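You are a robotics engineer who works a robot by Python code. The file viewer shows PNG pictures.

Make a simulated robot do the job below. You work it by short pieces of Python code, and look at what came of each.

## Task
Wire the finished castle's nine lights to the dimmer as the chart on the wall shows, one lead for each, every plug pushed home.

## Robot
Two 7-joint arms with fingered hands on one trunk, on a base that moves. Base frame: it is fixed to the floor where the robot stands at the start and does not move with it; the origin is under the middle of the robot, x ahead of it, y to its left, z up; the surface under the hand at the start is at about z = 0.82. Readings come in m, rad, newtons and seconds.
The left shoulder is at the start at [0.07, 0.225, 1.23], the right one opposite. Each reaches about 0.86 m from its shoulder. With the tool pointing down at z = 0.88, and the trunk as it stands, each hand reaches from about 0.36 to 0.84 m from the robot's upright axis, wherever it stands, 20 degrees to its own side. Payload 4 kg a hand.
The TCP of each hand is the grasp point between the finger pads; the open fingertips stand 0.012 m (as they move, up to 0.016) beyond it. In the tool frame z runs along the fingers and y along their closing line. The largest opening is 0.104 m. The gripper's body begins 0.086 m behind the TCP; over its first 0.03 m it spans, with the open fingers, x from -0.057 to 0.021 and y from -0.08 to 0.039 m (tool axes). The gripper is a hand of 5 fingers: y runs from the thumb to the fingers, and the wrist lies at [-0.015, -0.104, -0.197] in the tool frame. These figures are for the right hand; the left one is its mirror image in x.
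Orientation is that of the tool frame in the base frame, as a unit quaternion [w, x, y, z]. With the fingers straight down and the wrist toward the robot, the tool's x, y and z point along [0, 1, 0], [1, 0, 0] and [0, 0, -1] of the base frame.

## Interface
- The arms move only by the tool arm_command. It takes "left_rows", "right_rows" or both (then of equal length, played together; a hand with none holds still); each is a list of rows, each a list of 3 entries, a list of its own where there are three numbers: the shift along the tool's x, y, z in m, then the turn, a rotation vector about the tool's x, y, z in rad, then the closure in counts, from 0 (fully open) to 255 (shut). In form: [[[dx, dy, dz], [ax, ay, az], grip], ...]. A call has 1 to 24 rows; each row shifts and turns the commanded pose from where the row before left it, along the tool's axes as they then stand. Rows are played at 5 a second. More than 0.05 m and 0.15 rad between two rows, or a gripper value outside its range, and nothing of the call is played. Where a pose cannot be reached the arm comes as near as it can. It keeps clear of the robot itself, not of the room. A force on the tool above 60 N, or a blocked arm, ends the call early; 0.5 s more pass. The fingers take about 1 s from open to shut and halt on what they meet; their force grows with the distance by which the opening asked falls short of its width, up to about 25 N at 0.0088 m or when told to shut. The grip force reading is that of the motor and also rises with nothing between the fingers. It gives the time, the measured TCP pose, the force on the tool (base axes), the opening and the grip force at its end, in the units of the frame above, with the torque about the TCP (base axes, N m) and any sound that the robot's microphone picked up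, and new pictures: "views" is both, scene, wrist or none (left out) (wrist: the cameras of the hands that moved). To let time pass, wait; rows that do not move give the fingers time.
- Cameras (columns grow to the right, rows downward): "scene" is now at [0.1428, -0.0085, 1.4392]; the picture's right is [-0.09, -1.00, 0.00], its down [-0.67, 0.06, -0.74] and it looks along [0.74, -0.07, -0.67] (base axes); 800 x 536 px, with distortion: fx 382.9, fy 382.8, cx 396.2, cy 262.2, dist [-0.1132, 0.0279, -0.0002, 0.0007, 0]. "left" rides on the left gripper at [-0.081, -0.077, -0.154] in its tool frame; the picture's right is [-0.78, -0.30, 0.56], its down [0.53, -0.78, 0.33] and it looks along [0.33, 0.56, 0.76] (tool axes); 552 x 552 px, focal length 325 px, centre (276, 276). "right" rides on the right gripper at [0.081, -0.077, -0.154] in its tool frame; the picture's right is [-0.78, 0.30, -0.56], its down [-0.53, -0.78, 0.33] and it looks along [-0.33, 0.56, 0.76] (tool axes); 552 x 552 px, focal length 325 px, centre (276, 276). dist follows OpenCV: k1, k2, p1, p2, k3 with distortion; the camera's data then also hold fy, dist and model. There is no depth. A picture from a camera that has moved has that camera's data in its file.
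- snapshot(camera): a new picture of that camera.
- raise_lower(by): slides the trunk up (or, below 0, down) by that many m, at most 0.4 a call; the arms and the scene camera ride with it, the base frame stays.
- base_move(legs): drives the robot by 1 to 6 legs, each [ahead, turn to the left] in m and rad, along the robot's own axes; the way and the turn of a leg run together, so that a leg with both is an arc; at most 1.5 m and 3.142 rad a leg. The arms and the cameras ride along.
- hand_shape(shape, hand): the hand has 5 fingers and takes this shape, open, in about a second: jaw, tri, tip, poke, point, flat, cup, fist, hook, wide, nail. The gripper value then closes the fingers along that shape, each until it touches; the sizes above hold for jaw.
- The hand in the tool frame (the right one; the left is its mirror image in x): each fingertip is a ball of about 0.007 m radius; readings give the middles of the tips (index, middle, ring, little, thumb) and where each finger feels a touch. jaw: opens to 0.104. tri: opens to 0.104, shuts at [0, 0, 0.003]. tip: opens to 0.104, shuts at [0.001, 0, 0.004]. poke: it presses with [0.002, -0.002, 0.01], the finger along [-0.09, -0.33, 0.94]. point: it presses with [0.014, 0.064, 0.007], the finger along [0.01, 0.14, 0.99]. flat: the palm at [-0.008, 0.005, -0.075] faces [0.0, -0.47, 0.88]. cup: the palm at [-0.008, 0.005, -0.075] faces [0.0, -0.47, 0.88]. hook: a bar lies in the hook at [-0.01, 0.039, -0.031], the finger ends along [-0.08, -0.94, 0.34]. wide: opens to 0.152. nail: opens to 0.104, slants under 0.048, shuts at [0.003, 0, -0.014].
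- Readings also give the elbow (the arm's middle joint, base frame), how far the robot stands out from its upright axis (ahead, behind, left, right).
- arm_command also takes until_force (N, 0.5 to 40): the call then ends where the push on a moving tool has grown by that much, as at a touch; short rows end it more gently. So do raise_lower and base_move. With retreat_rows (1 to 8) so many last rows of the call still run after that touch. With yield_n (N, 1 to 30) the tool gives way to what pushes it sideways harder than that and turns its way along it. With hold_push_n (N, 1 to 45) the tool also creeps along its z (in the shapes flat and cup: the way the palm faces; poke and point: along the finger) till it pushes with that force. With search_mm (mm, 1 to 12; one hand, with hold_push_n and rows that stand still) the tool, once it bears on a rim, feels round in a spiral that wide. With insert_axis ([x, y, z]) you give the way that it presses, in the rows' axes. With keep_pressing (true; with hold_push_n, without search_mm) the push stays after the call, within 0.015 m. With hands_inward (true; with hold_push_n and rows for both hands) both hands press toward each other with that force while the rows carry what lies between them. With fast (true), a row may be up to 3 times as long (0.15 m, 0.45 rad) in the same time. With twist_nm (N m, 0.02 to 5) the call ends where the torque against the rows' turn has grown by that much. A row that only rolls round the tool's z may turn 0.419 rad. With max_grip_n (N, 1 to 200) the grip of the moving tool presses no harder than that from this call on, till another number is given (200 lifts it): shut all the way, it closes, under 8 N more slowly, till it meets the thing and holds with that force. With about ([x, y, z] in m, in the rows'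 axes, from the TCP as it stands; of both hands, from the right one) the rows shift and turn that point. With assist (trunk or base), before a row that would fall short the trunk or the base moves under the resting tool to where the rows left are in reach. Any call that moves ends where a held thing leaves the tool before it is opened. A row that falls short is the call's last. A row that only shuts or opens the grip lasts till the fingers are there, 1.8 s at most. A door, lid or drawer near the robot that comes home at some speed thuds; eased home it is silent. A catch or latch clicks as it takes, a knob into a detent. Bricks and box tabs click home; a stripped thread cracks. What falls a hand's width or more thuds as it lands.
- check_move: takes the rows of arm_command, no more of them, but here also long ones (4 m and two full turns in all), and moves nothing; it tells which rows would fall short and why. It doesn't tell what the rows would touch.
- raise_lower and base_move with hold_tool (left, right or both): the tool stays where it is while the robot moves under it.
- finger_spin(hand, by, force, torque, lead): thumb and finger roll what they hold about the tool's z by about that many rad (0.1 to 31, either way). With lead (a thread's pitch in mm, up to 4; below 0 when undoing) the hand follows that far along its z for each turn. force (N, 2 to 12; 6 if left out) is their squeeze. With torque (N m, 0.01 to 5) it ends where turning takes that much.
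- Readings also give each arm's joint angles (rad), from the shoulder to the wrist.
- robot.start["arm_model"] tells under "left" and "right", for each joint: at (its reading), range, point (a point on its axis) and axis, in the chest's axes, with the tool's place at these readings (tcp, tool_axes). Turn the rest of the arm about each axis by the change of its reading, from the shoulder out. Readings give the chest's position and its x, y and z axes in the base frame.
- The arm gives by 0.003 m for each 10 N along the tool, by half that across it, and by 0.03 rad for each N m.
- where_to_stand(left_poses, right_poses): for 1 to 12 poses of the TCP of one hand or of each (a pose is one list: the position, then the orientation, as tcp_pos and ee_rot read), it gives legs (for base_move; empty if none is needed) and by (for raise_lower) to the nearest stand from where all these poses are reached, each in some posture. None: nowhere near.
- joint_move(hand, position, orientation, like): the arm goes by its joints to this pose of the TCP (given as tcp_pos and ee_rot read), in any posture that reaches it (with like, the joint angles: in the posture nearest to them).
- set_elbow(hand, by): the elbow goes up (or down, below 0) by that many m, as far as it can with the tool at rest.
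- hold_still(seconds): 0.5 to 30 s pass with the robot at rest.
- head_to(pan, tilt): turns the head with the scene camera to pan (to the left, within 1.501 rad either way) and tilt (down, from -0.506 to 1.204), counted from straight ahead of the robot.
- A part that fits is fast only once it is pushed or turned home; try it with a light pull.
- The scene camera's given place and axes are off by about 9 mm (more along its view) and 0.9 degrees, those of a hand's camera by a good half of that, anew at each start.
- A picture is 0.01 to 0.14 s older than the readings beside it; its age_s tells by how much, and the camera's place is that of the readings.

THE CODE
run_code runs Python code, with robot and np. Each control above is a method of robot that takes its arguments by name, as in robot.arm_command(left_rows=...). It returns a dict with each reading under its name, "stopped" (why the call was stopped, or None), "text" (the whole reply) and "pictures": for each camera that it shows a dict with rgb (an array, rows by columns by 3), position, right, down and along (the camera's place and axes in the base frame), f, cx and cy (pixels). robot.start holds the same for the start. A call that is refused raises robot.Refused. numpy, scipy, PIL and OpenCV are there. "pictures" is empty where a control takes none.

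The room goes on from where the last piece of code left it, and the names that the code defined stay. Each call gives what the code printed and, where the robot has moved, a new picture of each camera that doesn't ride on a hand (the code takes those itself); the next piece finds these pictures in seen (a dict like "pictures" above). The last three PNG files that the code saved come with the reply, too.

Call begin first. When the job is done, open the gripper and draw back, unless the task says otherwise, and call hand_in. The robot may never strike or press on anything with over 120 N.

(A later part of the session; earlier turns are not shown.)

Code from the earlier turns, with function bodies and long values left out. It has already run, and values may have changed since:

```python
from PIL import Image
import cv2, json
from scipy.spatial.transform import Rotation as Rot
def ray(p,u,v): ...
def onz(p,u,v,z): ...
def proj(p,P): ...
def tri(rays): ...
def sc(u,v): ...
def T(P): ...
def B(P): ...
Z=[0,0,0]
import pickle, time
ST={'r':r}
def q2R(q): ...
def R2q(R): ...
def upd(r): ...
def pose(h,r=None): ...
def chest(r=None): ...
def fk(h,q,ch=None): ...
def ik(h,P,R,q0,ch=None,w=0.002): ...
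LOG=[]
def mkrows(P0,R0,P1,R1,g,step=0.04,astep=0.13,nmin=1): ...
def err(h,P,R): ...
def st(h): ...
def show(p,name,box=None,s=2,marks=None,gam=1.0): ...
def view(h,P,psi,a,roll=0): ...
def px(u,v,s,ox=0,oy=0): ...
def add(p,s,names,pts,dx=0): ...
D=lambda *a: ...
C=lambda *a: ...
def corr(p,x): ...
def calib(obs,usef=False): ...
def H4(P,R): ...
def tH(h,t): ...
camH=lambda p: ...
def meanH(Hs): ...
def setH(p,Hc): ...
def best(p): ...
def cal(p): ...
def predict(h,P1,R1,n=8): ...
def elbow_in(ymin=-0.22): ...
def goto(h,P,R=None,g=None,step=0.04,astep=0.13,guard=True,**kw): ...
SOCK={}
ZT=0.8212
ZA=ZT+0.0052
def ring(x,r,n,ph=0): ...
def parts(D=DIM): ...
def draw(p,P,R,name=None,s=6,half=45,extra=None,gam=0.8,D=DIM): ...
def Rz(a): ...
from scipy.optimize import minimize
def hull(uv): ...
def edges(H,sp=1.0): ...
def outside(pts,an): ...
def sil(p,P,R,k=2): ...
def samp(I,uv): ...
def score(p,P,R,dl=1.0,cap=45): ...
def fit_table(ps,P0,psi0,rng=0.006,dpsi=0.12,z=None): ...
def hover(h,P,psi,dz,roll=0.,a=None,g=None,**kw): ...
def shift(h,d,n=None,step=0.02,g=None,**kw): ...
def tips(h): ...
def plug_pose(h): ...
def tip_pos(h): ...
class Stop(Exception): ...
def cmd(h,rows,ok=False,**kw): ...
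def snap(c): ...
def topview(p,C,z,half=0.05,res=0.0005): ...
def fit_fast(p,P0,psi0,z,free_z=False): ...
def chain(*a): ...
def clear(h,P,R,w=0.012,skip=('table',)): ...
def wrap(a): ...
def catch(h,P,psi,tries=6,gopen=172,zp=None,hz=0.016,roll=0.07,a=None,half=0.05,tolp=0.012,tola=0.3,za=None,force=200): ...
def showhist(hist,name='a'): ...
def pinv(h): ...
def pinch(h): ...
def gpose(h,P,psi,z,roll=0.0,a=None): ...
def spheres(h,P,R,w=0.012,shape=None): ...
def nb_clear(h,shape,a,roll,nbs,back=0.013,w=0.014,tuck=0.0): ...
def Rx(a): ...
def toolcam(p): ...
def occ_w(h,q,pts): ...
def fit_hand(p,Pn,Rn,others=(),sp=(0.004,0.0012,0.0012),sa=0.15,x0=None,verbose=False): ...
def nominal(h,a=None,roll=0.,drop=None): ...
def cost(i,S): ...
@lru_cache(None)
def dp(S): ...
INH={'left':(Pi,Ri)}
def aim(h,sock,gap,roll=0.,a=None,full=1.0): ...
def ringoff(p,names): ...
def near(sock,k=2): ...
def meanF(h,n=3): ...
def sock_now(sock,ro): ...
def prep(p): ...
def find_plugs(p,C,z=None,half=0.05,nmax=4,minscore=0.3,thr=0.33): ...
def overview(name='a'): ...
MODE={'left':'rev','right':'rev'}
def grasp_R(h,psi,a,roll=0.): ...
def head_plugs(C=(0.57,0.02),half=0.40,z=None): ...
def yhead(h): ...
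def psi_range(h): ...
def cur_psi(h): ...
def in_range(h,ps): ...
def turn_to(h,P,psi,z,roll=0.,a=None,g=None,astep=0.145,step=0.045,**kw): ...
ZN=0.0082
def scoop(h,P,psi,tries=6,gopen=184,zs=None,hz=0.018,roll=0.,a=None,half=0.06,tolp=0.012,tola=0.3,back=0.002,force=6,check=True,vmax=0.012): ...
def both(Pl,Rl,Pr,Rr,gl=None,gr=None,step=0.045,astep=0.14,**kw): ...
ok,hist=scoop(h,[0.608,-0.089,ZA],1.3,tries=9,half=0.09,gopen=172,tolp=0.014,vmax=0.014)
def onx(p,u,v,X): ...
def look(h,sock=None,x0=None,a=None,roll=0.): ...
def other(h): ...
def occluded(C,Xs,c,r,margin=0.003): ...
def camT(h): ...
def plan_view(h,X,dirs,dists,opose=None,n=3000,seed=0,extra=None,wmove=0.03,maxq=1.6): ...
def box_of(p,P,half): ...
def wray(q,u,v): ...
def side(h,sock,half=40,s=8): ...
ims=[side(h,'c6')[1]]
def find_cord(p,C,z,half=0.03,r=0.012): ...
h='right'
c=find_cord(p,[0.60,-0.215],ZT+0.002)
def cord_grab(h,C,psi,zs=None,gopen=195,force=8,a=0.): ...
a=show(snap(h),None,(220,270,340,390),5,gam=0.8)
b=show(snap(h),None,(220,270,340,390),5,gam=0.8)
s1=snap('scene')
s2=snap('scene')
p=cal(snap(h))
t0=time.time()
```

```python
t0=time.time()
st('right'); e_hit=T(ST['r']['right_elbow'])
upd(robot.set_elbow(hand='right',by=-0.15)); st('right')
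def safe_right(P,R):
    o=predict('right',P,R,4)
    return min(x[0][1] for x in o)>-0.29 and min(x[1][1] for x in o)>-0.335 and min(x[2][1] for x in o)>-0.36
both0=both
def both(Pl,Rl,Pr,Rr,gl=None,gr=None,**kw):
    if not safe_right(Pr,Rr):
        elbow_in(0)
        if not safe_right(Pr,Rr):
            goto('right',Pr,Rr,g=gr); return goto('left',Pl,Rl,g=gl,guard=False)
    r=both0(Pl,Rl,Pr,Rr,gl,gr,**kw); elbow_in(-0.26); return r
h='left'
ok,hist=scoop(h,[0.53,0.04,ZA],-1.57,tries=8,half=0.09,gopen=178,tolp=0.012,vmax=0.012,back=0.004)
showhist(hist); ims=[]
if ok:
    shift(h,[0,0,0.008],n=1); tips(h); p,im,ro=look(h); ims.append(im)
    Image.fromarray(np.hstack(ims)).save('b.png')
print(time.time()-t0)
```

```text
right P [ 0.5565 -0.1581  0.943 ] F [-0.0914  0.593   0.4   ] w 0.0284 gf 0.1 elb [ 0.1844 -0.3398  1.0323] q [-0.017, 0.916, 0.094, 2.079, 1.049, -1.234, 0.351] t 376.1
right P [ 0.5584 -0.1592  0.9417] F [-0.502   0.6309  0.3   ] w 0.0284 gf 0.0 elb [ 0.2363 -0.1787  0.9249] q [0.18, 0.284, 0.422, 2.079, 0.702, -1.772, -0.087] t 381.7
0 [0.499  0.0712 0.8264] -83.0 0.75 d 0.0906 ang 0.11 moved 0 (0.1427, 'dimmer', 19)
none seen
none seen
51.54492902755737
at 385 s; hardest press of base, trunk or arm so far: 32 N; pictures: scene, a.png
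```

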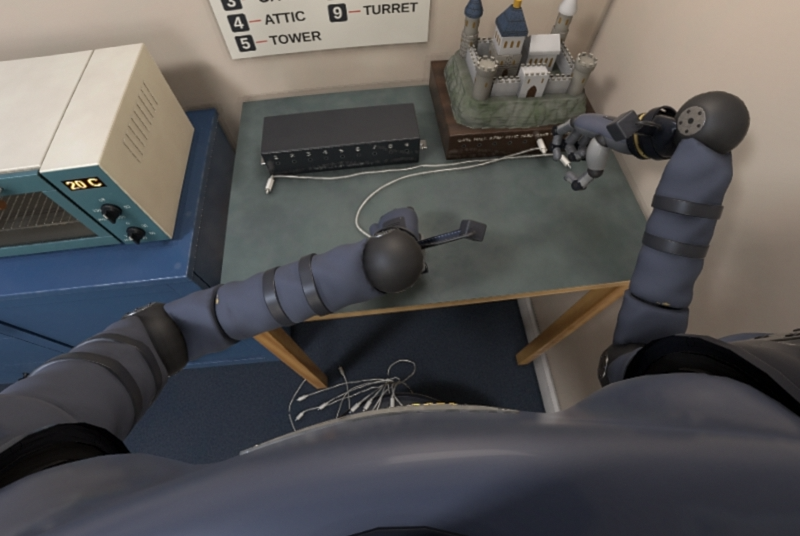

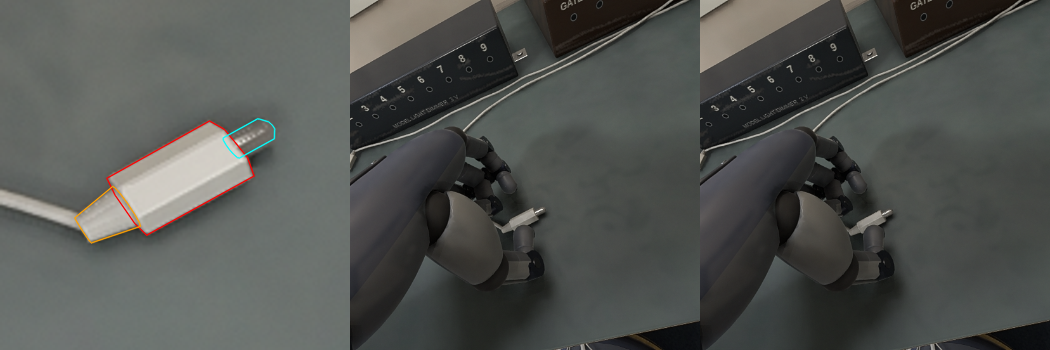

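```python
t0=time.time()
def handmask(p):
    if 'M' in p: return p['M']
    M=np.ones(p['rgb'].shape[:2],np.uint8)*255; h=p['cam']
    if h!='scene':
        q=camT(h); ft=p.get('ft',np.array(ST['r'][h+'_fingertips'])); c,r=spheres(h,np.zeros(3),np.eye(3),0.012,p.get('shape'))
        c[:12]+=(ft[4]-c[0])*np.clip(1+(c[:12,2:3]-c[0,2])/0.07,0,1); c[12:24]+=(ft[0]-c[12])*np.clip(1+(c[12:24,2:3]-c[12,2])/0.075,0,1)
        c=c[:-6];r=r[:-6]
        c=np.vstack([c,(c[:-1]+c[1:])[np.linalg.norm(np.diff(c,axis=0),axis=1)<0.02]/2]); r=np.r_[r,((r[:-1]+r[1:])/2)[np.linalg.norm(np.diff(c[:len(r)],axis=0),axis=1)<0.02]]
        z=(c-q['position'])@q['along']
        for (u,v),rr,zz in zip(proj(q,c),r,z):
            if zz>0.03: cv2.circle(M,(int(round(u)),int(round(v))),int(rr/zz*q['f']*1.08+1),0,-1)
    p['M']=cv2.blur(M,(3,3)).astype(np.float32)/255; return p['M']
snap0=snap
def snap(c):
    p=snap0(c)
    if c!='scene': p['ft']=np.array(ST['r'][c+'_fingertips']); p['shape']=ST['r'][c+'_shape']
    return p
def score(p,P,R,dl=1.0,cap=45):
    I=prep(p);pts,nn,w=sil(p,P,R); vis=samp(handmask(p),pts+nn*dl)
    c=samp(I,pts-nn*dl)-samp(I,pts+nn*dl)
    if dl>1.5: c=np.minimum(c,samp(I,pts-nn*dl/2)-samp(I,pts+nn*dl/2)+15)
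    return (w*(vis*np.tanh(c/cap)+(1-vis)*0.35)).sum()/w.sum()
topview0=topview
def find_plugs(p,C,z=None,half=0.05,nmax=4,minscore=0.3,thr=0.33,prev=None):
    z=ZA if z is None else z; res=0.0005 if half<=0.04 else 0.001
    q=dict(p); q['rgb']=np.dstack([p['rgb'],(handmask(p)*255).astype(np.uint8)])
    im,XX,YY=topview(q,C,z,half,res); f=im[...,:3].astype(np.float32); valid=im[...,3]>128
    I=np.log(cv2.GaussianBlur(f[...,0],(0,0),0.7)+10); k=int(0.028/res)|1
    I[~valid]=np.percentile(I[valid],30) if valid.any() else 0
    top=cv2.morphologyEx(I,cv2.MORPH_TOPHAT,cv2.getStructuringElement(cv2.MORPH_RECT,(k,k)))
    m=((top>thr)&valid&(f[...,0]>50)&(f[...,0]>f[...,2]-1)&(f[...,0]>f[...,1]-3)).astype(np.uint8)
    m=cv2.morphologyEx(m,cv2.MORPH_CLOSE,np.ones((2,2),np.uint8))
    k=int(0.007/res)|1
    o=cv2.morphologyEx(m,cv2.MORPH_OPEN,cv2.getStructuringElement(cv2.MORPH_ELLIPSE,(k,k)))
    n,lab=cv2.connectedComponents(o); c=[]
    for i in range(1,n):
        s=lab==i; ar=s.sum()*res*res*1e6
        if ar<120 or ar>2000: continue
        pts=np.stack([XX[s],YY[s]],1); mu=pts.mean(0); w,v=np.linalg.eigh(np.cov(pts.T))
        c.append((np.linalg.norm(mu-np.array(C)[:2]),mu,np.arctan2(v[1,1],v[0,1]),ar))
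    out=[]
    for d,mu,a,ar in sorted(c,key=lambda t:t[0])[:nmax]:
        g=[(score(p,np.r_[mu+e*np.array([np.cos(b),np.sin(b)]),z],Rz(b),2.5),b,e) for b0 in (a,a+np.pi) for b in (b0-.3,b0,b0+.3) for e in (0,0.003)]
        fits=[fit_fast(p,mu+e*np.array([np.cos(b),np.sin(b)]),b,z) for _,b,e in (max(g[:6]),max(g[6:]))]
        bonus=lambda t:t[2]+(0.05 if prev is not None and abs(wrap(t[1]-prev))<1.2 else 0)
        P,psi,s=max(fits,key=bonus); psi=wrap(psi)
        if s>minscore: out.append((P,psi,s,min(t[2] for t in fits)))
    return out
p=hist[-1][0]; print(find_plugs(p,[0.499,0.0712],half=0.09,nmax=2))
im=p['rgb'].copy(); im[(handmask(p)>0.2)&(handmask(p)<0.8)]=[255,0,0]; Image.fromarray(im).resize((828,828)).save('c.png')
def scoop(h,P,psi,tries=6,gopen=180,zs=None,hz=0.018,roll=0.,a=None,half=0.06,tolp=0.012,tola=0.3,back=0.004,force=6,check=True,vmax=0.012):
    zs=ZT if zs is None else zs; hist=[]; P=np.array(P); prev=None
    for k in range(tries):
        p=cal(snap(h)); f=find_plugs(p,P,z=zs+0.0052,half=half,nmax=2,minscore=0.45,prev=psi)
        if not f: f=find_plugs(p,P,z=zs+0.0052,half=0.12,nmax=2,minscore=0.5,prev=psi)
        if not f:
            print('none seen'); hist.append((p,None))
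            if len(hist)>1 and hist[-2][1] is None: break
            c0=pinch(h); turn_to(h,c0+0.02*np.array([-np.cos(psi),-np.sin(psi),0]),psi,zs+0.06,roll,a,g=gopen); continue
        f.sort(key=lambda x:np.linalg.norm(x[0][:2]-P[:2])+0.02*abs(wrap(x[1]-psi)))
        P,ps,s,_=f[0]; psi=in_range(h,ps); hist.append((p,(P,psi)))
        C=P-back*np.array([np.cos(psi),np.sin(psi),0])
        Pg,Rg=gpose(h,C,psi,zs+ZN,roll,a); P0,R0=pose(h); cl=clear(h,Pg,Rg,0.03,skip=('table',) if zs>0.5 else ())
        d=np.linalg.norm((Pg-P0)[:2]); ang=Rot.from_matrix(Rg@R0.T).magnitude()
        mv=0 if prev is None else np.linalg.norm(P-prev); prev=P
        print(k,P,np.degrees(psi).round(0),round(s,2),'d',round(d,4),'ang',round(ang,2),'moved',round(mv,4),cl)
        if check and cl[0]<0.0005: break
        if d<tolp and ang<tola and P0[2]-Pg[2]<hz+0.006 and mv<vmax:
            Pm=Pg+[0,0,0.008]; Pe=Pg+[0,0,0.002]
            cmd(h,mkrows(P0,R0,Pm,Rg,gopen,0.02,0.145)+mkrows(Pm,Rg,Pe,Rg,gopen,0.01))
            r=cmd(h,[[Z,Z,gopen]]*2+[[Z,Z,255]]*2,hold_push_n=3,max_grip_n=force); tips(h); print('pinch',pinch(h))
            return True,hist
        turn_to(h,C,psi,zs+ZN+hz,roll,a,g=gopen)
    return False,hist
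ok,hist=scoop(h,[0.499,0.0712,ZA],-1.45,tries=6,half=0.09)
showhist(hist); ims=[]
if ok:
    shift(h,[0,0,0.008],n=1); tips(h); p,im,ro=look(h); ims.append(im)
    Image.fromarray(np.hstack(ims)).save('b.png')
print(time.time()-t0)
```

```text
[(array([0.4941, 0.0788, 0.8264]), np.float64(-1.3813534859793446), np.float64(0.6786184877604756), np.float64(0.47928978794552995))]
none seen
1 [0.4836 0.0973 0.8264] -73.0 0.5 d 0.0151 ang 0.19 moved 0 (0.1619, 'dimmer', 19)
2 [0.4804 0.103  0.8264] -73.0 0.71 d 0.0052 ang 0.02 moved 0.0065 (0.165, 'dimmer', 19)
left w 0.0001 gf 6.1 idx [-0.0053  0.0028 -0.014 ] th [-0.0017 -0.0077 -0.0161] touch None F [-0.5246  0.1215 -0.4   ]
pinch [0.4807 0.1054 0.8284]
left w 0.0001 gf 5.7 idx [-0.0041  0.0025 -0.0145] th [-0.0021 -0.0085 -0.0156] touch None F [-0.2508 -0.3422  0.4   ]
in hand [ 1.6 -0.7 -0.9 -0.6 -0.2 -0.4] score 0.13 Pi [-0.0032 -0.0033 -0.0101]
59.42583417892456
at 395 s; hardest press of base, trunk or arm so far: 32 N; pictures: scene, c.png, a.png, b.png
```

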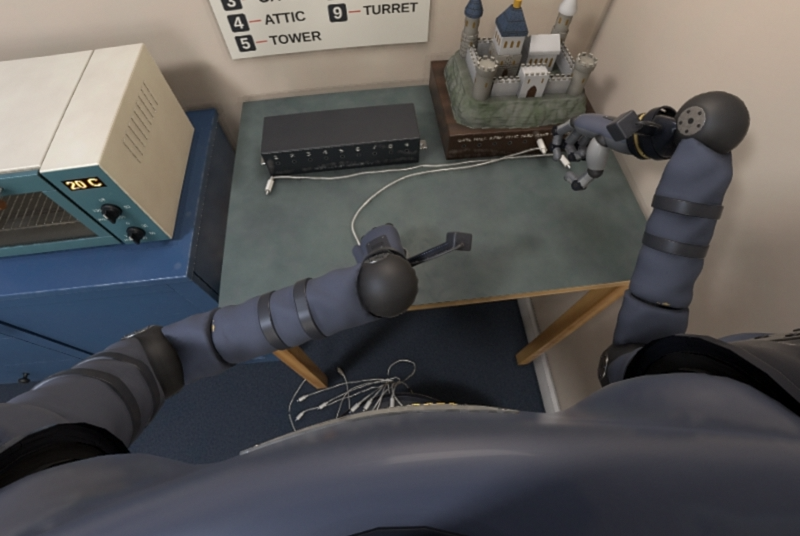

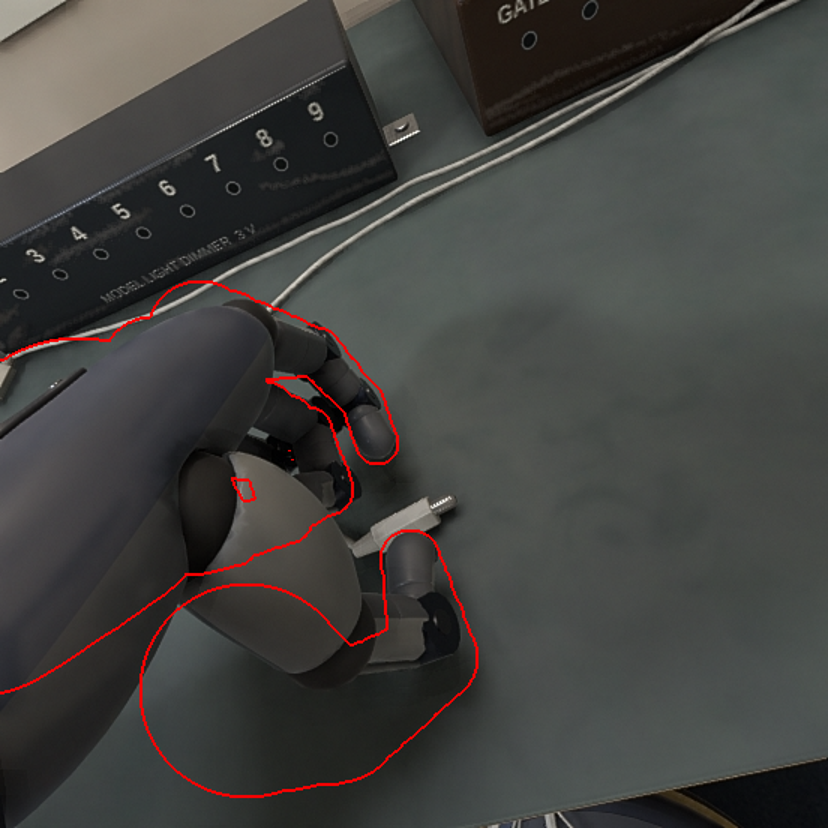

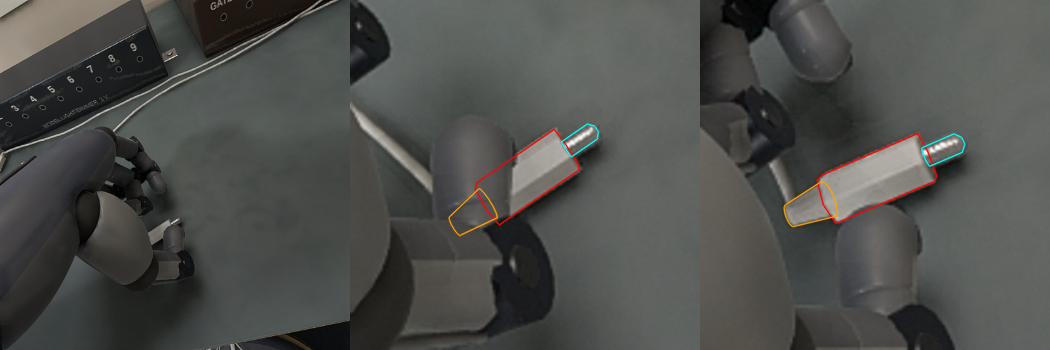

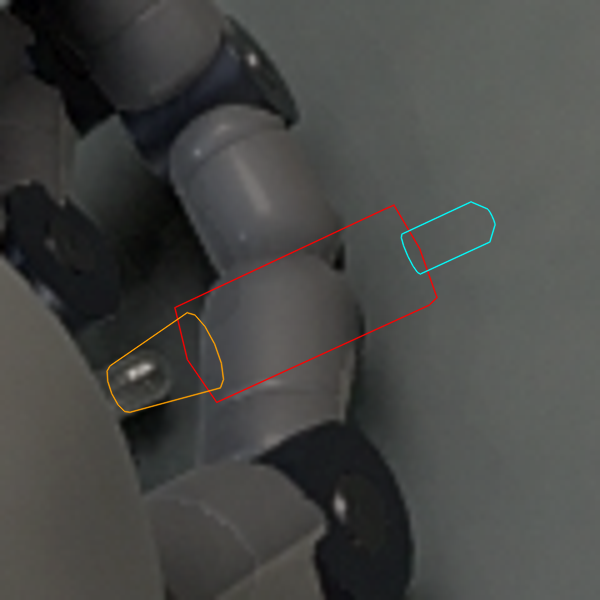

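```python
t0=time.time()
POLY=np.array([(0,430),(140,330),(215,297),(252,294),(284,320),(328,318),(352,360),(334,430),(360,478),(344,515),(364,580),(379,625),(368,668),(326,696),(283,679),(183,606),(124,694),(0,835)])/1.5
def handmask(p):
    if 'M' in p: return p['M']
    M=np.ones(p['rgb'].shape[:2],np.uint8)*255; h=p['cam']
    if h!='scene':
        q=camT(h); ft=p.get('ft',np.array(ST['r'][h+'_fingertips'])); c,r=spheres(h,np.zeros(3),np.eye(3),0.012,p.get('shape'))
        c[:12]+=(ft[4]-c[0])*np.clip(1+(c[:12,2:3]-c[0,2])/0.07,0,1); c[12:24]+=(ft[0]-c[12])*np.clip(1+(c[12:24,2:3]-c[12,2])/0.075,0,1)
        k=[0,1,2,3,5,6,12,13,14,15,17,18,19,21]; c=c[k];r=r[k]*np.array([1,1,.95,.9,.8,.8]+[1]*8)
        z=(c-q['position'])@q['along']
        for (u,v),rr,zz in zip(proj(q,c),r,z): cv2.circle(M,(int(round(u)),int(round(v))),int(rr/zz*q['f']*1.03+1),0,-1)
        pl=POLY.copy()
        if h=='right': pl[:,0]=551-pl[:,0]+2; pl[:,1]+=[8]*8+[0]*3+[-25]*2+[-30]*2+[-15,0,0]
        cv2.fillPoly(M,[pl.round().astype(np.int32)],0)
    p['M']=cv2.blur(M,(3,3)).astype(np.float32)/255; return p['M']
def held(h):
    f=np.array(ST['r'][h+'_fingertips']); return f[0][1]-f[4][1]>0.0165 and ST['r'].get(h+'_touch') is not None
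def scoop(h,P,psi,tries=6,gopen=184,zs=None,hz=0.02,roll=0.,a=None,half=0.06,tolp=0.015,tola=0.29,back=0.003,force=8,check=True,vmax=0.02,lead=1.3):
    zs=ZT if zs is None else zs; hist=[]; P=np.array(P); prev=None; tprev=None
    for k in range(tries):
        p=cal(snap(h)); tnow=ST['r']['clock']; f=find_plugs(p,P,z=zs+0.0052,half=half,nmax=2,minscore=0.45,prev=psi)
        if not f: f=find_plugs(p,P,z=zs+0.0052,half=0.12,nmax=2,minscore=0.5,prev=psi)
        if not f:
            print('none seen'); hist.append((p,None)); prev=None
            if len(hist)>1 and hist[-2][1] is None: break
            c0=pinch(h); turn_to(h,c0+0.03*np.array([-np.cos(psi),-np.sin(psi),0]),psi,zs+0.06,roll,a,g=gopen); continue
        f.sort(key=lambda x:np.linalg.norm(x[0][:2]-P[:2])+0.02*abs(wrap(x[1]-psi)))
        P,ps,s,_=f[0]; psi=in_range(h,ps); hist.append((p,(P,psi)))
        v=np.zeros(3) if prev is None else (P-prev)/max(tnow-tprev,0.5); first=prev is None; prev=P; tprev=tnow
        sp=np.linalg.norm(v)
        if sp<0.0015 or sp>0.04: v=v*0
        C=P-back*np.array([np.cos(psi),np.sin(psi),0])+v*lead
        Pg,Rg=gpose(h,C,psi,zs+ZN,roll,a); P0,R0=pose(h); cl=clear(h,Pg,Rg,0.03,skip=('table',) if zs>0.5 else ())
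        d=np.linalg.norm((Pg-P0)[:2]); ang=Rot.from_matrix(Rg@R0.T).magnitude()
        print(k,tnow,P,np.degrees(psi).round(0),round(s,2),'d',round(d,4),'ang',round(ang,2),'speed',round(sp,4),cl)
        if check and cl[0]<0.0005: break
        if d<tolp and ang<tola and P0[2]-Pg[2]<hz+0.006 and sp<vmax and not first:
            Pm=Pg+[0,0,0.009]; Pe=Pg+[0,0,0.0005]
            cmd(h,mkrows(P0,R0,Pm,Rg,gopen,0.03,0.148)+mkrows(Pm,Rg,Pe,Rg,gopen,0.012)); t1=ST['r']['clock']
            r=cmd(h,[[Z,Z,255]],hold_push_n=3,max_grip_n=force); tips(h); print('pinch',pinch(h),t1,r['clock'])
            return held(h),hist
        turn_to(h,C,psi,zs+ZN+hz,roll,a,g=gopen)
    return False,hist
shift(h,[0,0.03,0.035],g=184,step=0.045)
ok,hist=scoop(h,[0.48,0.14,ZA],-1.2,tries=7,half=0.09)
showhist(hist); ims=[]
if ok:
    shift(h,[0,0,0.008],n=1); tips(h); p,im,ro=look(h); ims.append(im)
    Image.fromarray(np.hstack(ims)).save('b.png')
print(time.time()-t0)
```

```text
none seen
1 400.5 [0.4664 0.1415 0.8264] -78.0 0.72 d 0.0198 ang 0.17 speed 0.0 (0.1767, 'dimmer', 19)
2 401.7 [0.4657 0.142  0.8264] -80.0 0.61 d 0.0017 ang 0.04 speed 0.0007 (0.1767, 'dimmer', 19)
left w 0.0053 gf 8.5 idx [-0.0038  0.0075 -0.0143] th [-0.0027 -0.0123 -0.0162] touch [[-0.0016, 0.0063, -0.0143], None, None, None, [-0.0018, -0.0075, -0.0168]] F [0.623  1.2091 3.1   ]
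pinch [0.4672 0.1449 0.8277] 402.7 405.1
left w 0.0046 gf 8.1 idx [-0.0038  0.0075 -0.0143] th [-0.0018 -0.0121 -0.0163] touch [[-0.0023, 0.0038, -0.016], None, None, None, [-0.0015, -0.0076, -0.0169]] F [-0.0226 -0.5094  0.6   ]
in hand [ 3.2  1.4  1.1  0.6 -0.5 -4. ] score 0.24 Pi [-0.0053 -0.0005 -0.0116]
64.34464192390442
at 406 s; hardest press of base, trunk or arm so far: 32 N; pictures: scene, a.png, b.png
```

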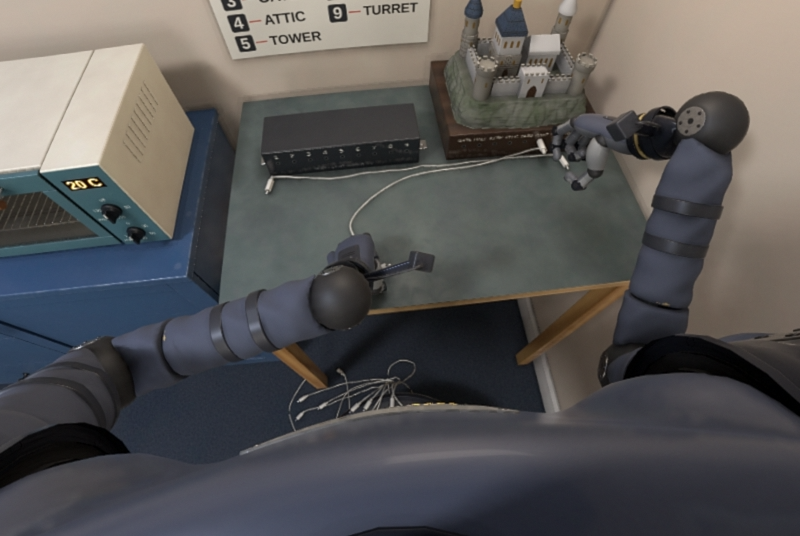

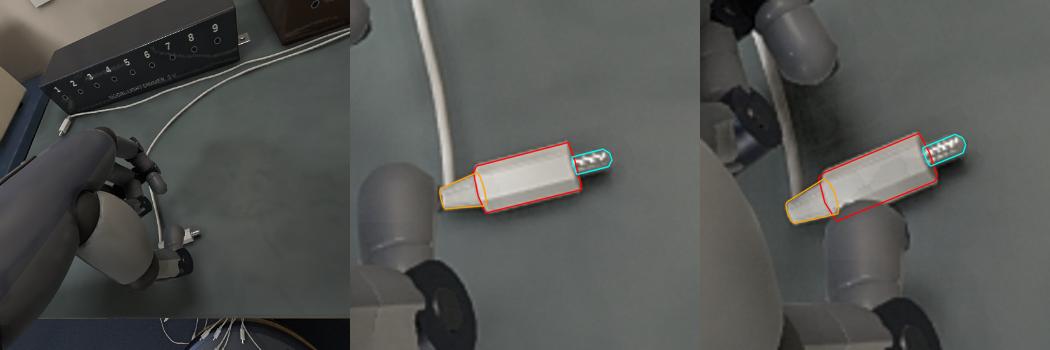

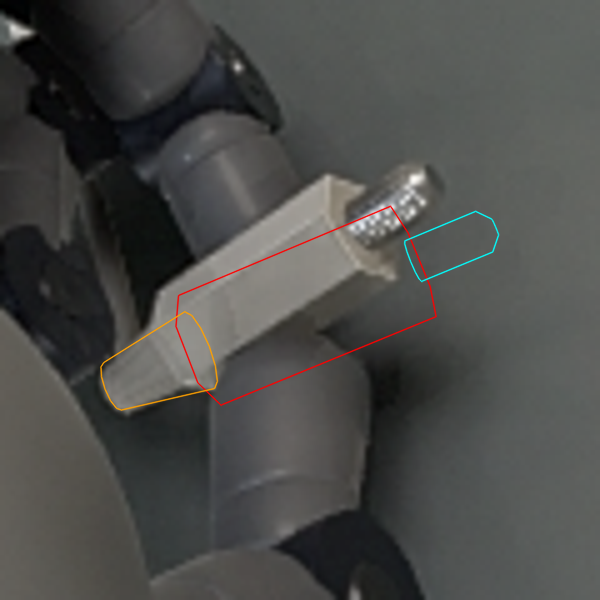

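```python
t0=time.time()
def fit_hand(p,Pn,Rn,others=(),sp=(0.005,0.0015,0.002),sa=(0.15,0.15),x0=None,verbose=False,starts=None):
    h=p['cam'];q=toolcam(p);prep(q)
    ft=p['ft'][4]; c,r=spheres(h,np.zeros(3),np.eye(3),0.012,p['shape']); c=c[:4]+(ft-c[0]); r=r[:4]*[1,1,.9,.85]
    uv=proj(q,c); zc=(c-q['position'])@q['along']; rr=r/zc*q['f']+1.0
    pl=POLY.copy()
    if h=='right': pl[:,0]=551-pl[:,0]+2
    M=np.ones((552,552),np.uint8)*255; cv2.fillPoly(M,[pl.round().astype(np.int32)],0); M=cv2.blur(M,(3,3)).astype(np.float32)/255
    def pz(x): return Pn+Rn@(x[:3]*1e-3),Rn@Rot.from_rotvec([0,x[3]*.05,x[4]*.05]).as_matrix()@Rx(x[5]*0.15)
    def f(x,dl):
        P,R=pz(x);pts,nn,w=sil(q,P,R,3)
        vis=np.clip((np.linalg.norm(pts[:,None]-uv[None],axis=2)-rr[None]).min(1)/1.5,0,1)*samp(M,pts)
        c=np.tanh((samp(q['I'],pts-nn*dl)-samp(q['I'],pts+nn*dl))/(45 if dl>1.5 else 55)); c[140:]=np.abs(c[140:])*0.8
        s=(w*(vis*c+(1-vis)*0.45)).sum()/w.sum()
        for o,(Pt,Rt) in others: s+=0.6*score(o,Pt+Rt@P,Rt@R,dl*0.8,60)
        u=R.T@(Pn-P)     # the pinch has to stay near the plug's axis
        e=Rn.T@(P+R[:,0]*u[0]-Pn)
        return -s+0.008*((u[0]/sp[0])**2+(e[1]/sp[1])**2+(e[2]/sp[2])**2+((x[3:5]*.05/np.array(sa))**2).sum())
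    out=[]
    if starts is None: starts=[x0] if x0 is not None else [np.array([d,0,0,0,0,ro]) for d,ro in ((-3.,3.),(2.,0.),(2.,3.5))]
    for x in starts:
        for dl,sz in [(2.2,1.5),(0.9,0.6)]:
            s=minimize(f,x,args=(dl,),method='Nelder-Mead',options=dict(initial_simplex=np.vstack([x,x+np.eye(6)*sz]),xatol=0.08,fatol=5e-4,maxfev=260));x=s.x
        out.append((s.fun,x))
        if verbose: print(round(s.fun,3),x)
    s,x=min(out,key=lambda t:t[0])
    return (*pz(x),x,-s)
Pn,Rn=nominal(h)
Pi,Ri,x,s=fit_hand(p,Pn,Rn,sa=(0.5,0.2),sp=(0.005,0.0015,0.004),verbose=True,starts=[np.array([2.,0,z,pt,0,ro]) for z in (3.,5.) for pt in (-4,-9.) for ro in (0,3.5)])
draw(toolcam(p),Pi,Ri,'a',s=8,half=50); print(time.time()-t0)
```

```text
-0.187 [ 2.6465  0.8741  2.4132 -2.9289  0.0683 -0.0557]
-0.278 [ 0.9865  1.1452  4.1285 -2.9697 -1.1178  4.6358]
-0.618 [ 2.1151  1.2028  8.4285 -7.8557 -0.7238 -3.6709]
-0.618 [ 2.1333  1.2036  8.4566 -7.8661 -0.7317  3.3058]
-0.608 [ 2.1991  1.6381  7.6302 -7.08   -0.3835 -3.8956]
-0.614 [ 1.821   1.8384  7.2267 -7.5693 -0.5598  3.2376]
-0.618 [ 2.1199  1.2282  8.4084 -7.8531 -0.7198 -3.6858]
-0.617 [ 2.0572  1.2916  8.2702 -7.8022 -0.7107  3.3472]
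4.9229185581207275
at 406 s; hardest press of base, trunk or arm so far: 32 N; pictures: a.png
```

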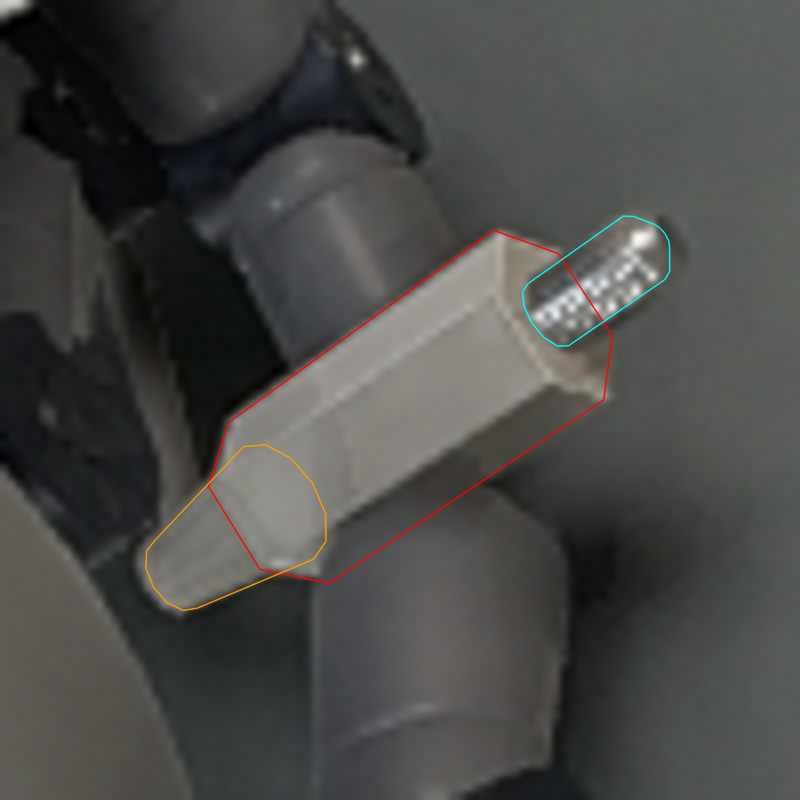

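```python
t0=time.time()
c0=pinch(h)
goto(h,*gpose(h,c0+[0.02,0,0],cur_psi(h),ZT+ZN+0.002),step=0.01,guard=False)
cmd(h,[[Z,Z,184]]); shift(h,[0,0.005,0.025],step=0.03)
ok,hist=scoop(h,pinch(h),cur_psi(h),tries=7,half=0.06,force=5.5,lead=2.0)
showhist(hist); ims=[]
if ok:
    shift(h,[0,0,0.008],n=1); tips(h); p,im,ro=look(h); ims.append(im)
    Image.fromarray(np.hstack(ims)).save('b.png')
print(time.time()-t0)
```

```text
none seen
1 413.7 [0.4779 0.164  0.8264] -73.0 0.74 d 0.0136 ang 0.13 speed 0.0 (0.1673, 'dimmer', 19)
2 414.7 [0.4771 0.1638 0.8264] -73.0 0.72 d 0.0008 ang 0.01 speed 0.0008 (0.1681, 'dimmer', 19)
left w 0.0062 gf 5.4 idx [-0.0046  0.0084 -0.014 ] th [-0.0026 -0.013  -0.0152] touch [[-0.002, 0.0058, -0.0113], None, None, None, [-0.0008, -0.0084, -0.012]] F [-0.8285 -0.5325  4.6   ]
pinch [0.4775 0.1654 0.8278] 415.7 417.8
left w 0.0057 gf 5.1 idx [-0.0044  0.0089 -0.0125] th [-0.0026 -0.013  -0.0152] touch [[-0.0026, 0.0046, -0.0129], None, None, None, [-0.0016, -0.0082, -0.014]] F [ 0.1598 -0.3801 -0.4   ]
in hand [ 3.1  0.5  0.4 -0.3 -0.8  1.7] score 0.67 Pi [-0.005  -0.0011 -0.011 ]
52.23888397216797
at 419 s; hardest press of base, trunk or arm so far: 32 N; pictures: scene, a.png, b.png
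```

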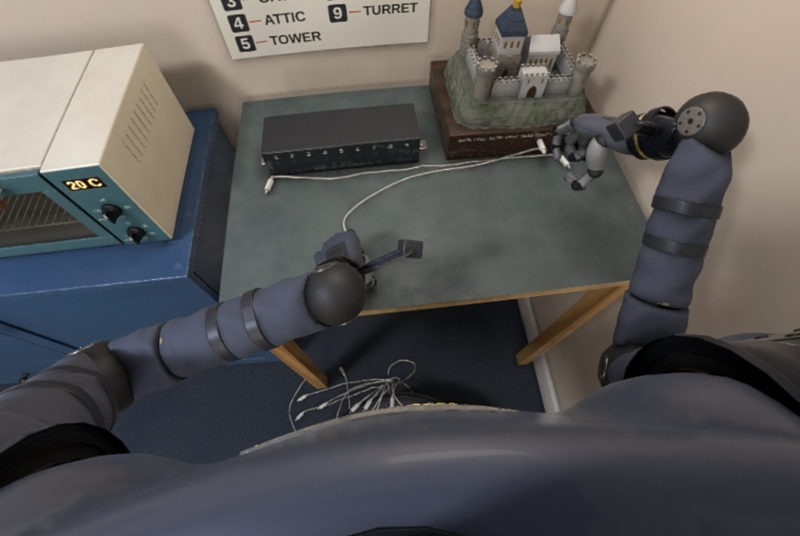

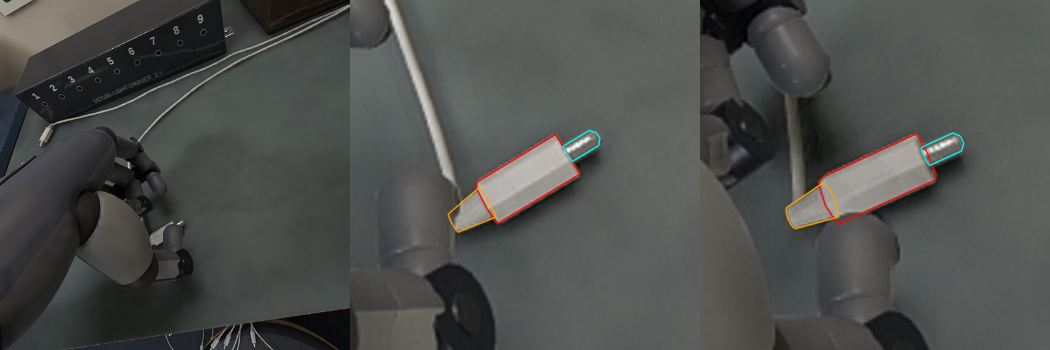

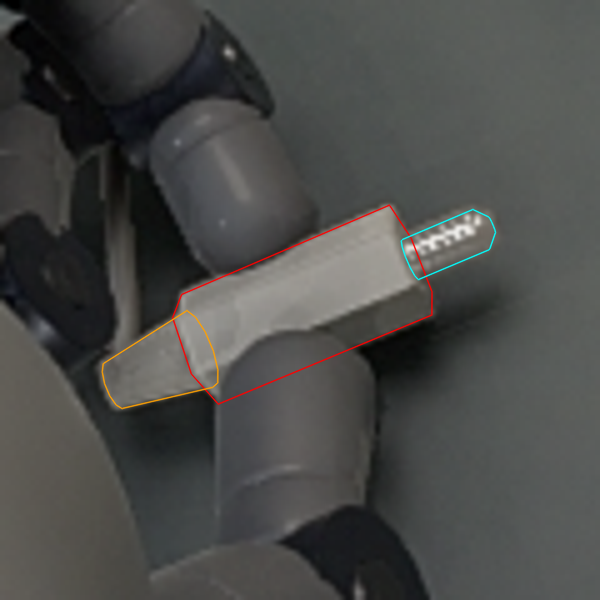

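```python
t0=time.time()
shift(h,[0.01,0.005,0.03],n=2)
Pg,Rg=aim(h,'d2',0.010,roll=0.2); print([round(x[3],4) for x in predict(h,Pg,Rg,4)],clear(h,*aim(h,'d2',-0.009,roll=0.2),0.007))
goto(h,Pg,Rg,step=0.025,astep=0.13,guard=False); tips(h); st(h)
p,im,ro=look(h,'d2',x0=INH[h+'x']); print(tip_pos(h)-SOCK['d2'],plug_pose(h)[1][:,0])
V=plan_view('right',tip_pos(h),((35,80),(5,35)),(0.14,0.32),extra=SOCK['d2']-[0.001,0,0],n=5000,maxq=2.2)
Image.fromarray(im).save('a.png'); print(time.time()-t0)
```

```text
[np.float64(0.0), np.float64(0.0), np.float64(0.0), np.float64(0.0)] (0.0038, 'dimmer', 3)
left w 0.0049 gf 5.5 idx [-0.0038  0.0087 -0.0134] th [-0.0021 -0.0132 -0.0155] touch [[-0.0004, 0.0026, -0.009], None, None, None, [-0.0023, -0.0082, -0.0111]] F [-0.2512  0.9731  0.1   ]
left P [0.6657 0.2835 0.8476] F [-0.2512  0.9731  0.1   ] w 0.0049 gf 5.5 elb [0.3637 0.4021 0.9909] q [0.705, 0.098, -0.74, 1.356, 0.031, -1.953, 2.238] t 425.9
in hand [ 3.7  1.5  1.4  1.  -2.8  3. ] score 0.19 Pi [-0.0059 -0.0004 -0.0118]
[-0.012  -0.0015 -0.0015] [ 0.9938 -0.0992 -0.0495]
view [0.7411 0.1923 0.9697] 0.294 [72. 35.] [-0.48  0.51] 3
35.91888737678528
at 426 s; hardest press of base, trunk or arm so far: 32 N; pictures: scene, a.png
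```

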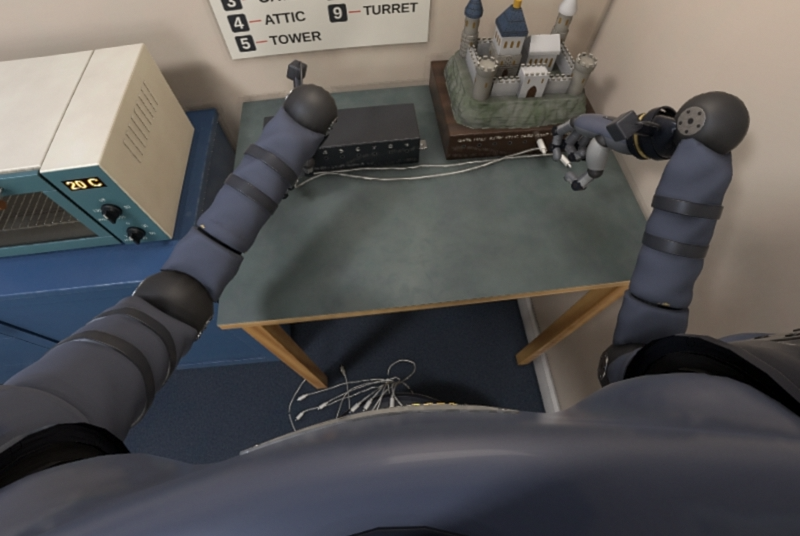

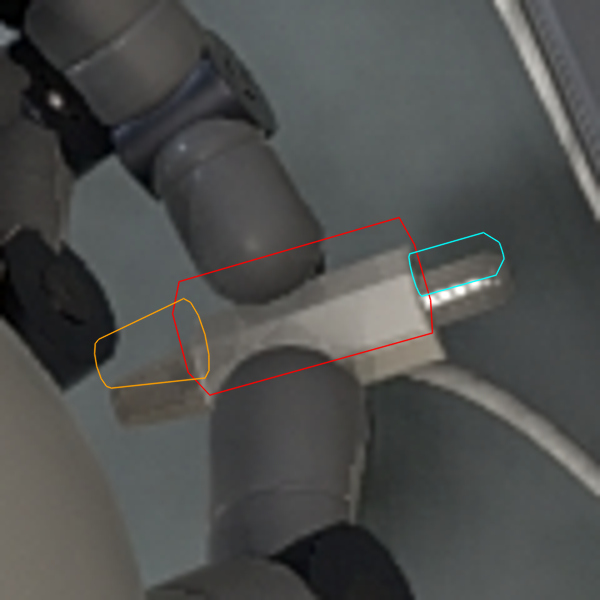

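```python
t0=time.time()
pown=p
V=plan_view('right',tip_pos(h),((35,80),(5,30)),(0.16,0.36),extra=SOCK['d2']-[0.001,0,0],n=12000,maxq=2.2,seed=1)
goto('right',*V,step=0.048,astep=0.145); st('right'); tips(h)
pr=cal(snap('right')); p=cal(snap(h))
Pn,Rn=nominal(h)
STARTS=[np.array([d,0,z,0,0,ro]) for d in (3.,) for z in (-3.5,0.,3.) for ro in (0,3.5)]
Pi,Ri,x,s=fit_hand(p,Pn,Rn,verbose=True,starts=STARTS,sp=(0.005,0.0015,0.003)); INH[h]=(Pi,Ri); INH[h+'x']=x
print(ringoff(pr,near('d2',3)))
Image.fromarray(np.hstack([draw(toolcam(p),Pi,Ri,s=8,half=50),draw(pr,*plug_pose(h),s=10,half=40,extra=np.array([SOCK[n] for n in near('d2')]),gam=0.6)])).save('a.png'); show(pr,'b',s=1.5,gam=0.7); print(time.time()-t0)
```

```text
view [0.6587 0.1338 0.9105] 0.351 [74. 30.] [-0.08  0.01] 1
right P [0.6568 0.1339 0.9088] F [0.0836 0.1141 0.2   ] w 0.0284 gf 0.1 elb [ 0.3686 -0.1281  0.9804] q [0.628, 0.192, -0.284, 1.082, 1.571, -1.326, -0.726] t 431.6
left w 0.0044 gf 5.3 idx [-0.0038  0.0087 -0.0134] th [-0.0021 -0.0132 -0.0155] touch [[-0.0001, 0.003, -0.0087], None, None, None, [-0.0023, -0.0078, -0.0112]] F [ 0.3344  0.4563 -0.6   ]
-0.38 [ 2.5961 -0.6606 -3.4338 -0.8143 -0.635   2.1652]
-0.382 [ 2.6766 -1.7136 -1.2875 -0.1309 -0.1749  4.2948]
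-0.385 [ 2.8311 -1.5394 -1.4244  0.0928  0.0957  1.2899]
-0.242 [-5.4689  0.2119  2.5965  2.3149  1.4067  5.2402]
-0.204 [ 3.1372  1.3066  2.0305  1.8516 -2.0196  2.1819]
-0.209 [ 3.4064  1.059   2.2205  2.4175 -1.8052  4.6797]
{}
35.0128698348999
at 432 s; hardest press of base, trunk or arm so far: 32 N; pictures: scene, a.png, b.png
```

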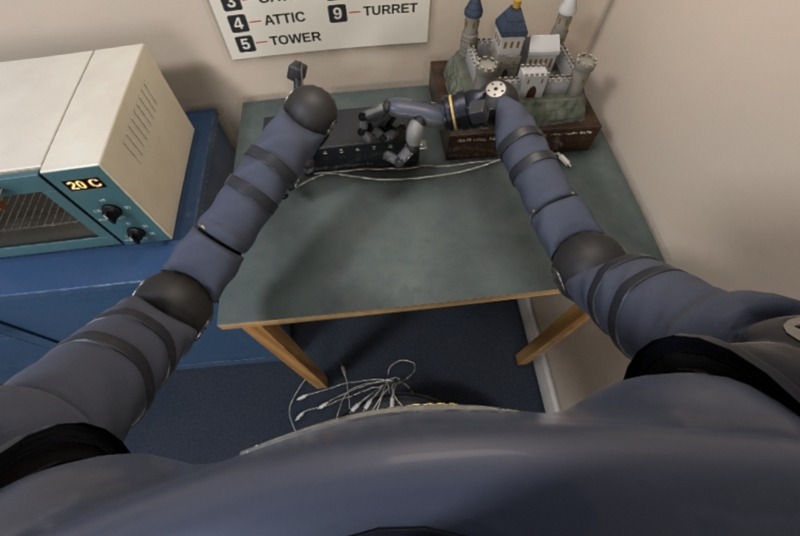

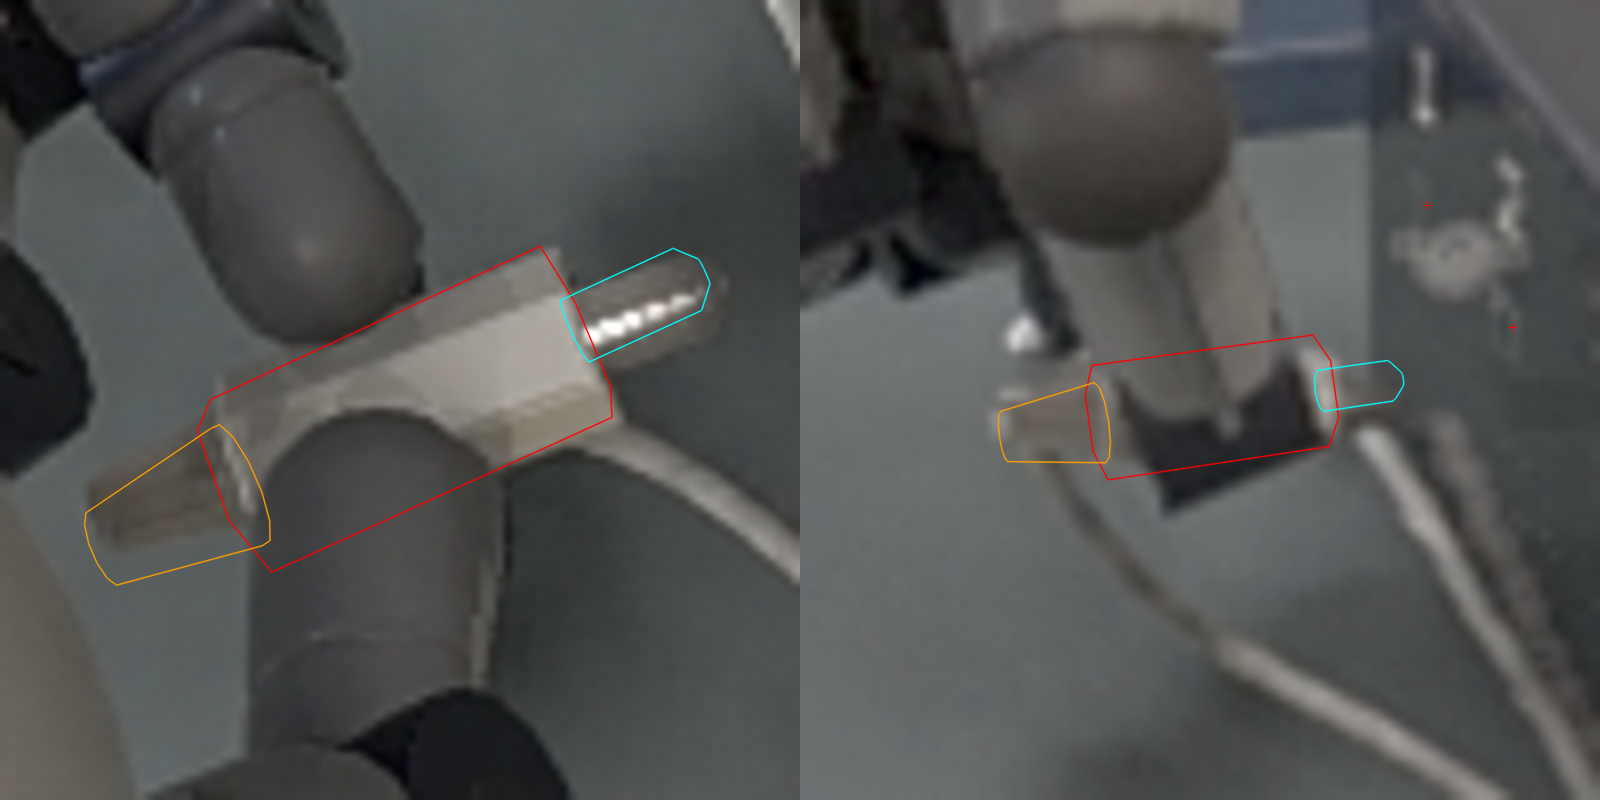

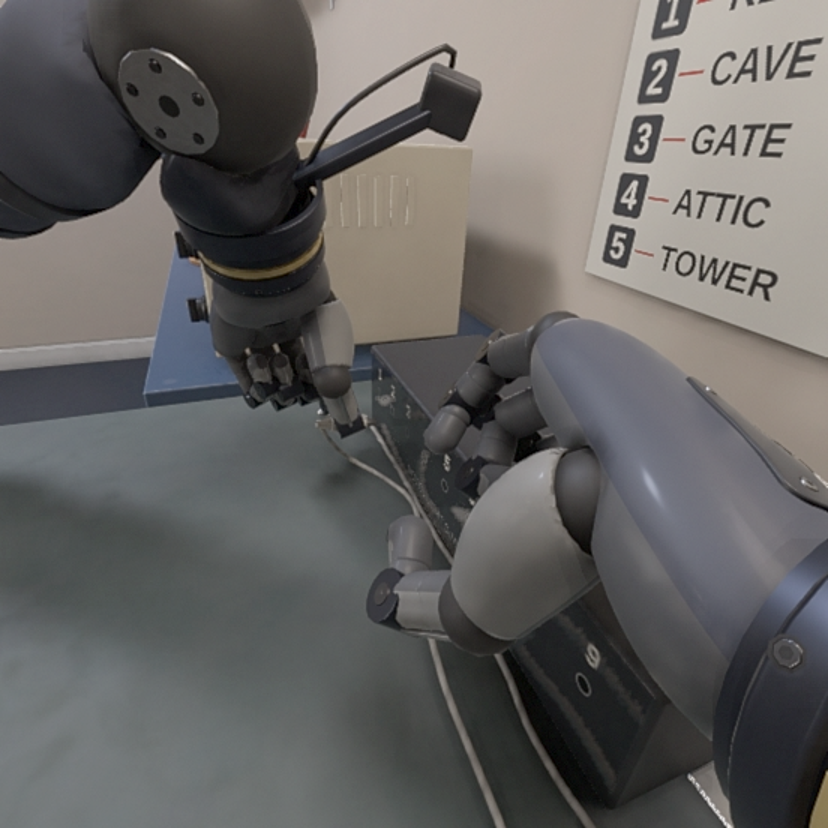

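```python
def feats(p):
    f=p['rgb'].astype(np.float32); L=f.mean(2)+12
    return (f[...,0]-f[...,1])/L,(f[...,0]-f[...,2])/L,np.log(L)
rows_=[]
cands=[p]+[q for q in LOG if q['cam']=='right' and abs(q['P'][0]-0.672)<0.002 and abs(q['P'][1]+0.197)<0.002][:1]
for q in cands:
    a,b,l=feats(q); u,v=proj(toolcam(q),nominal(q['cam'])[0])[0].astype(int); sl=np.s_[v-45:v+45,u-50:u+50]
    ims=[np.clip(128+a[sl]*900,0,255),np.clip(128+b[sl]*700,0,255),np.clip((l[sl]-3.5)*140,0,255),np.clip(110+(a[sl]+b[sl])*450+(l[sl]-4.5)*80,0,255)]
    rows_.append(np.hstack([cv2.resize(i.astype(np.uint8),None,fx=4.5,fy=4.5,interpolation=cv2.INTER_CUBIC) for i in ims]))
Image.fromarray(np.vstack(rows_)).save('a.png')
```

```text
at 432 s; hardest press of base, trunk or arm so far: 32 N; pictures: a.png
```

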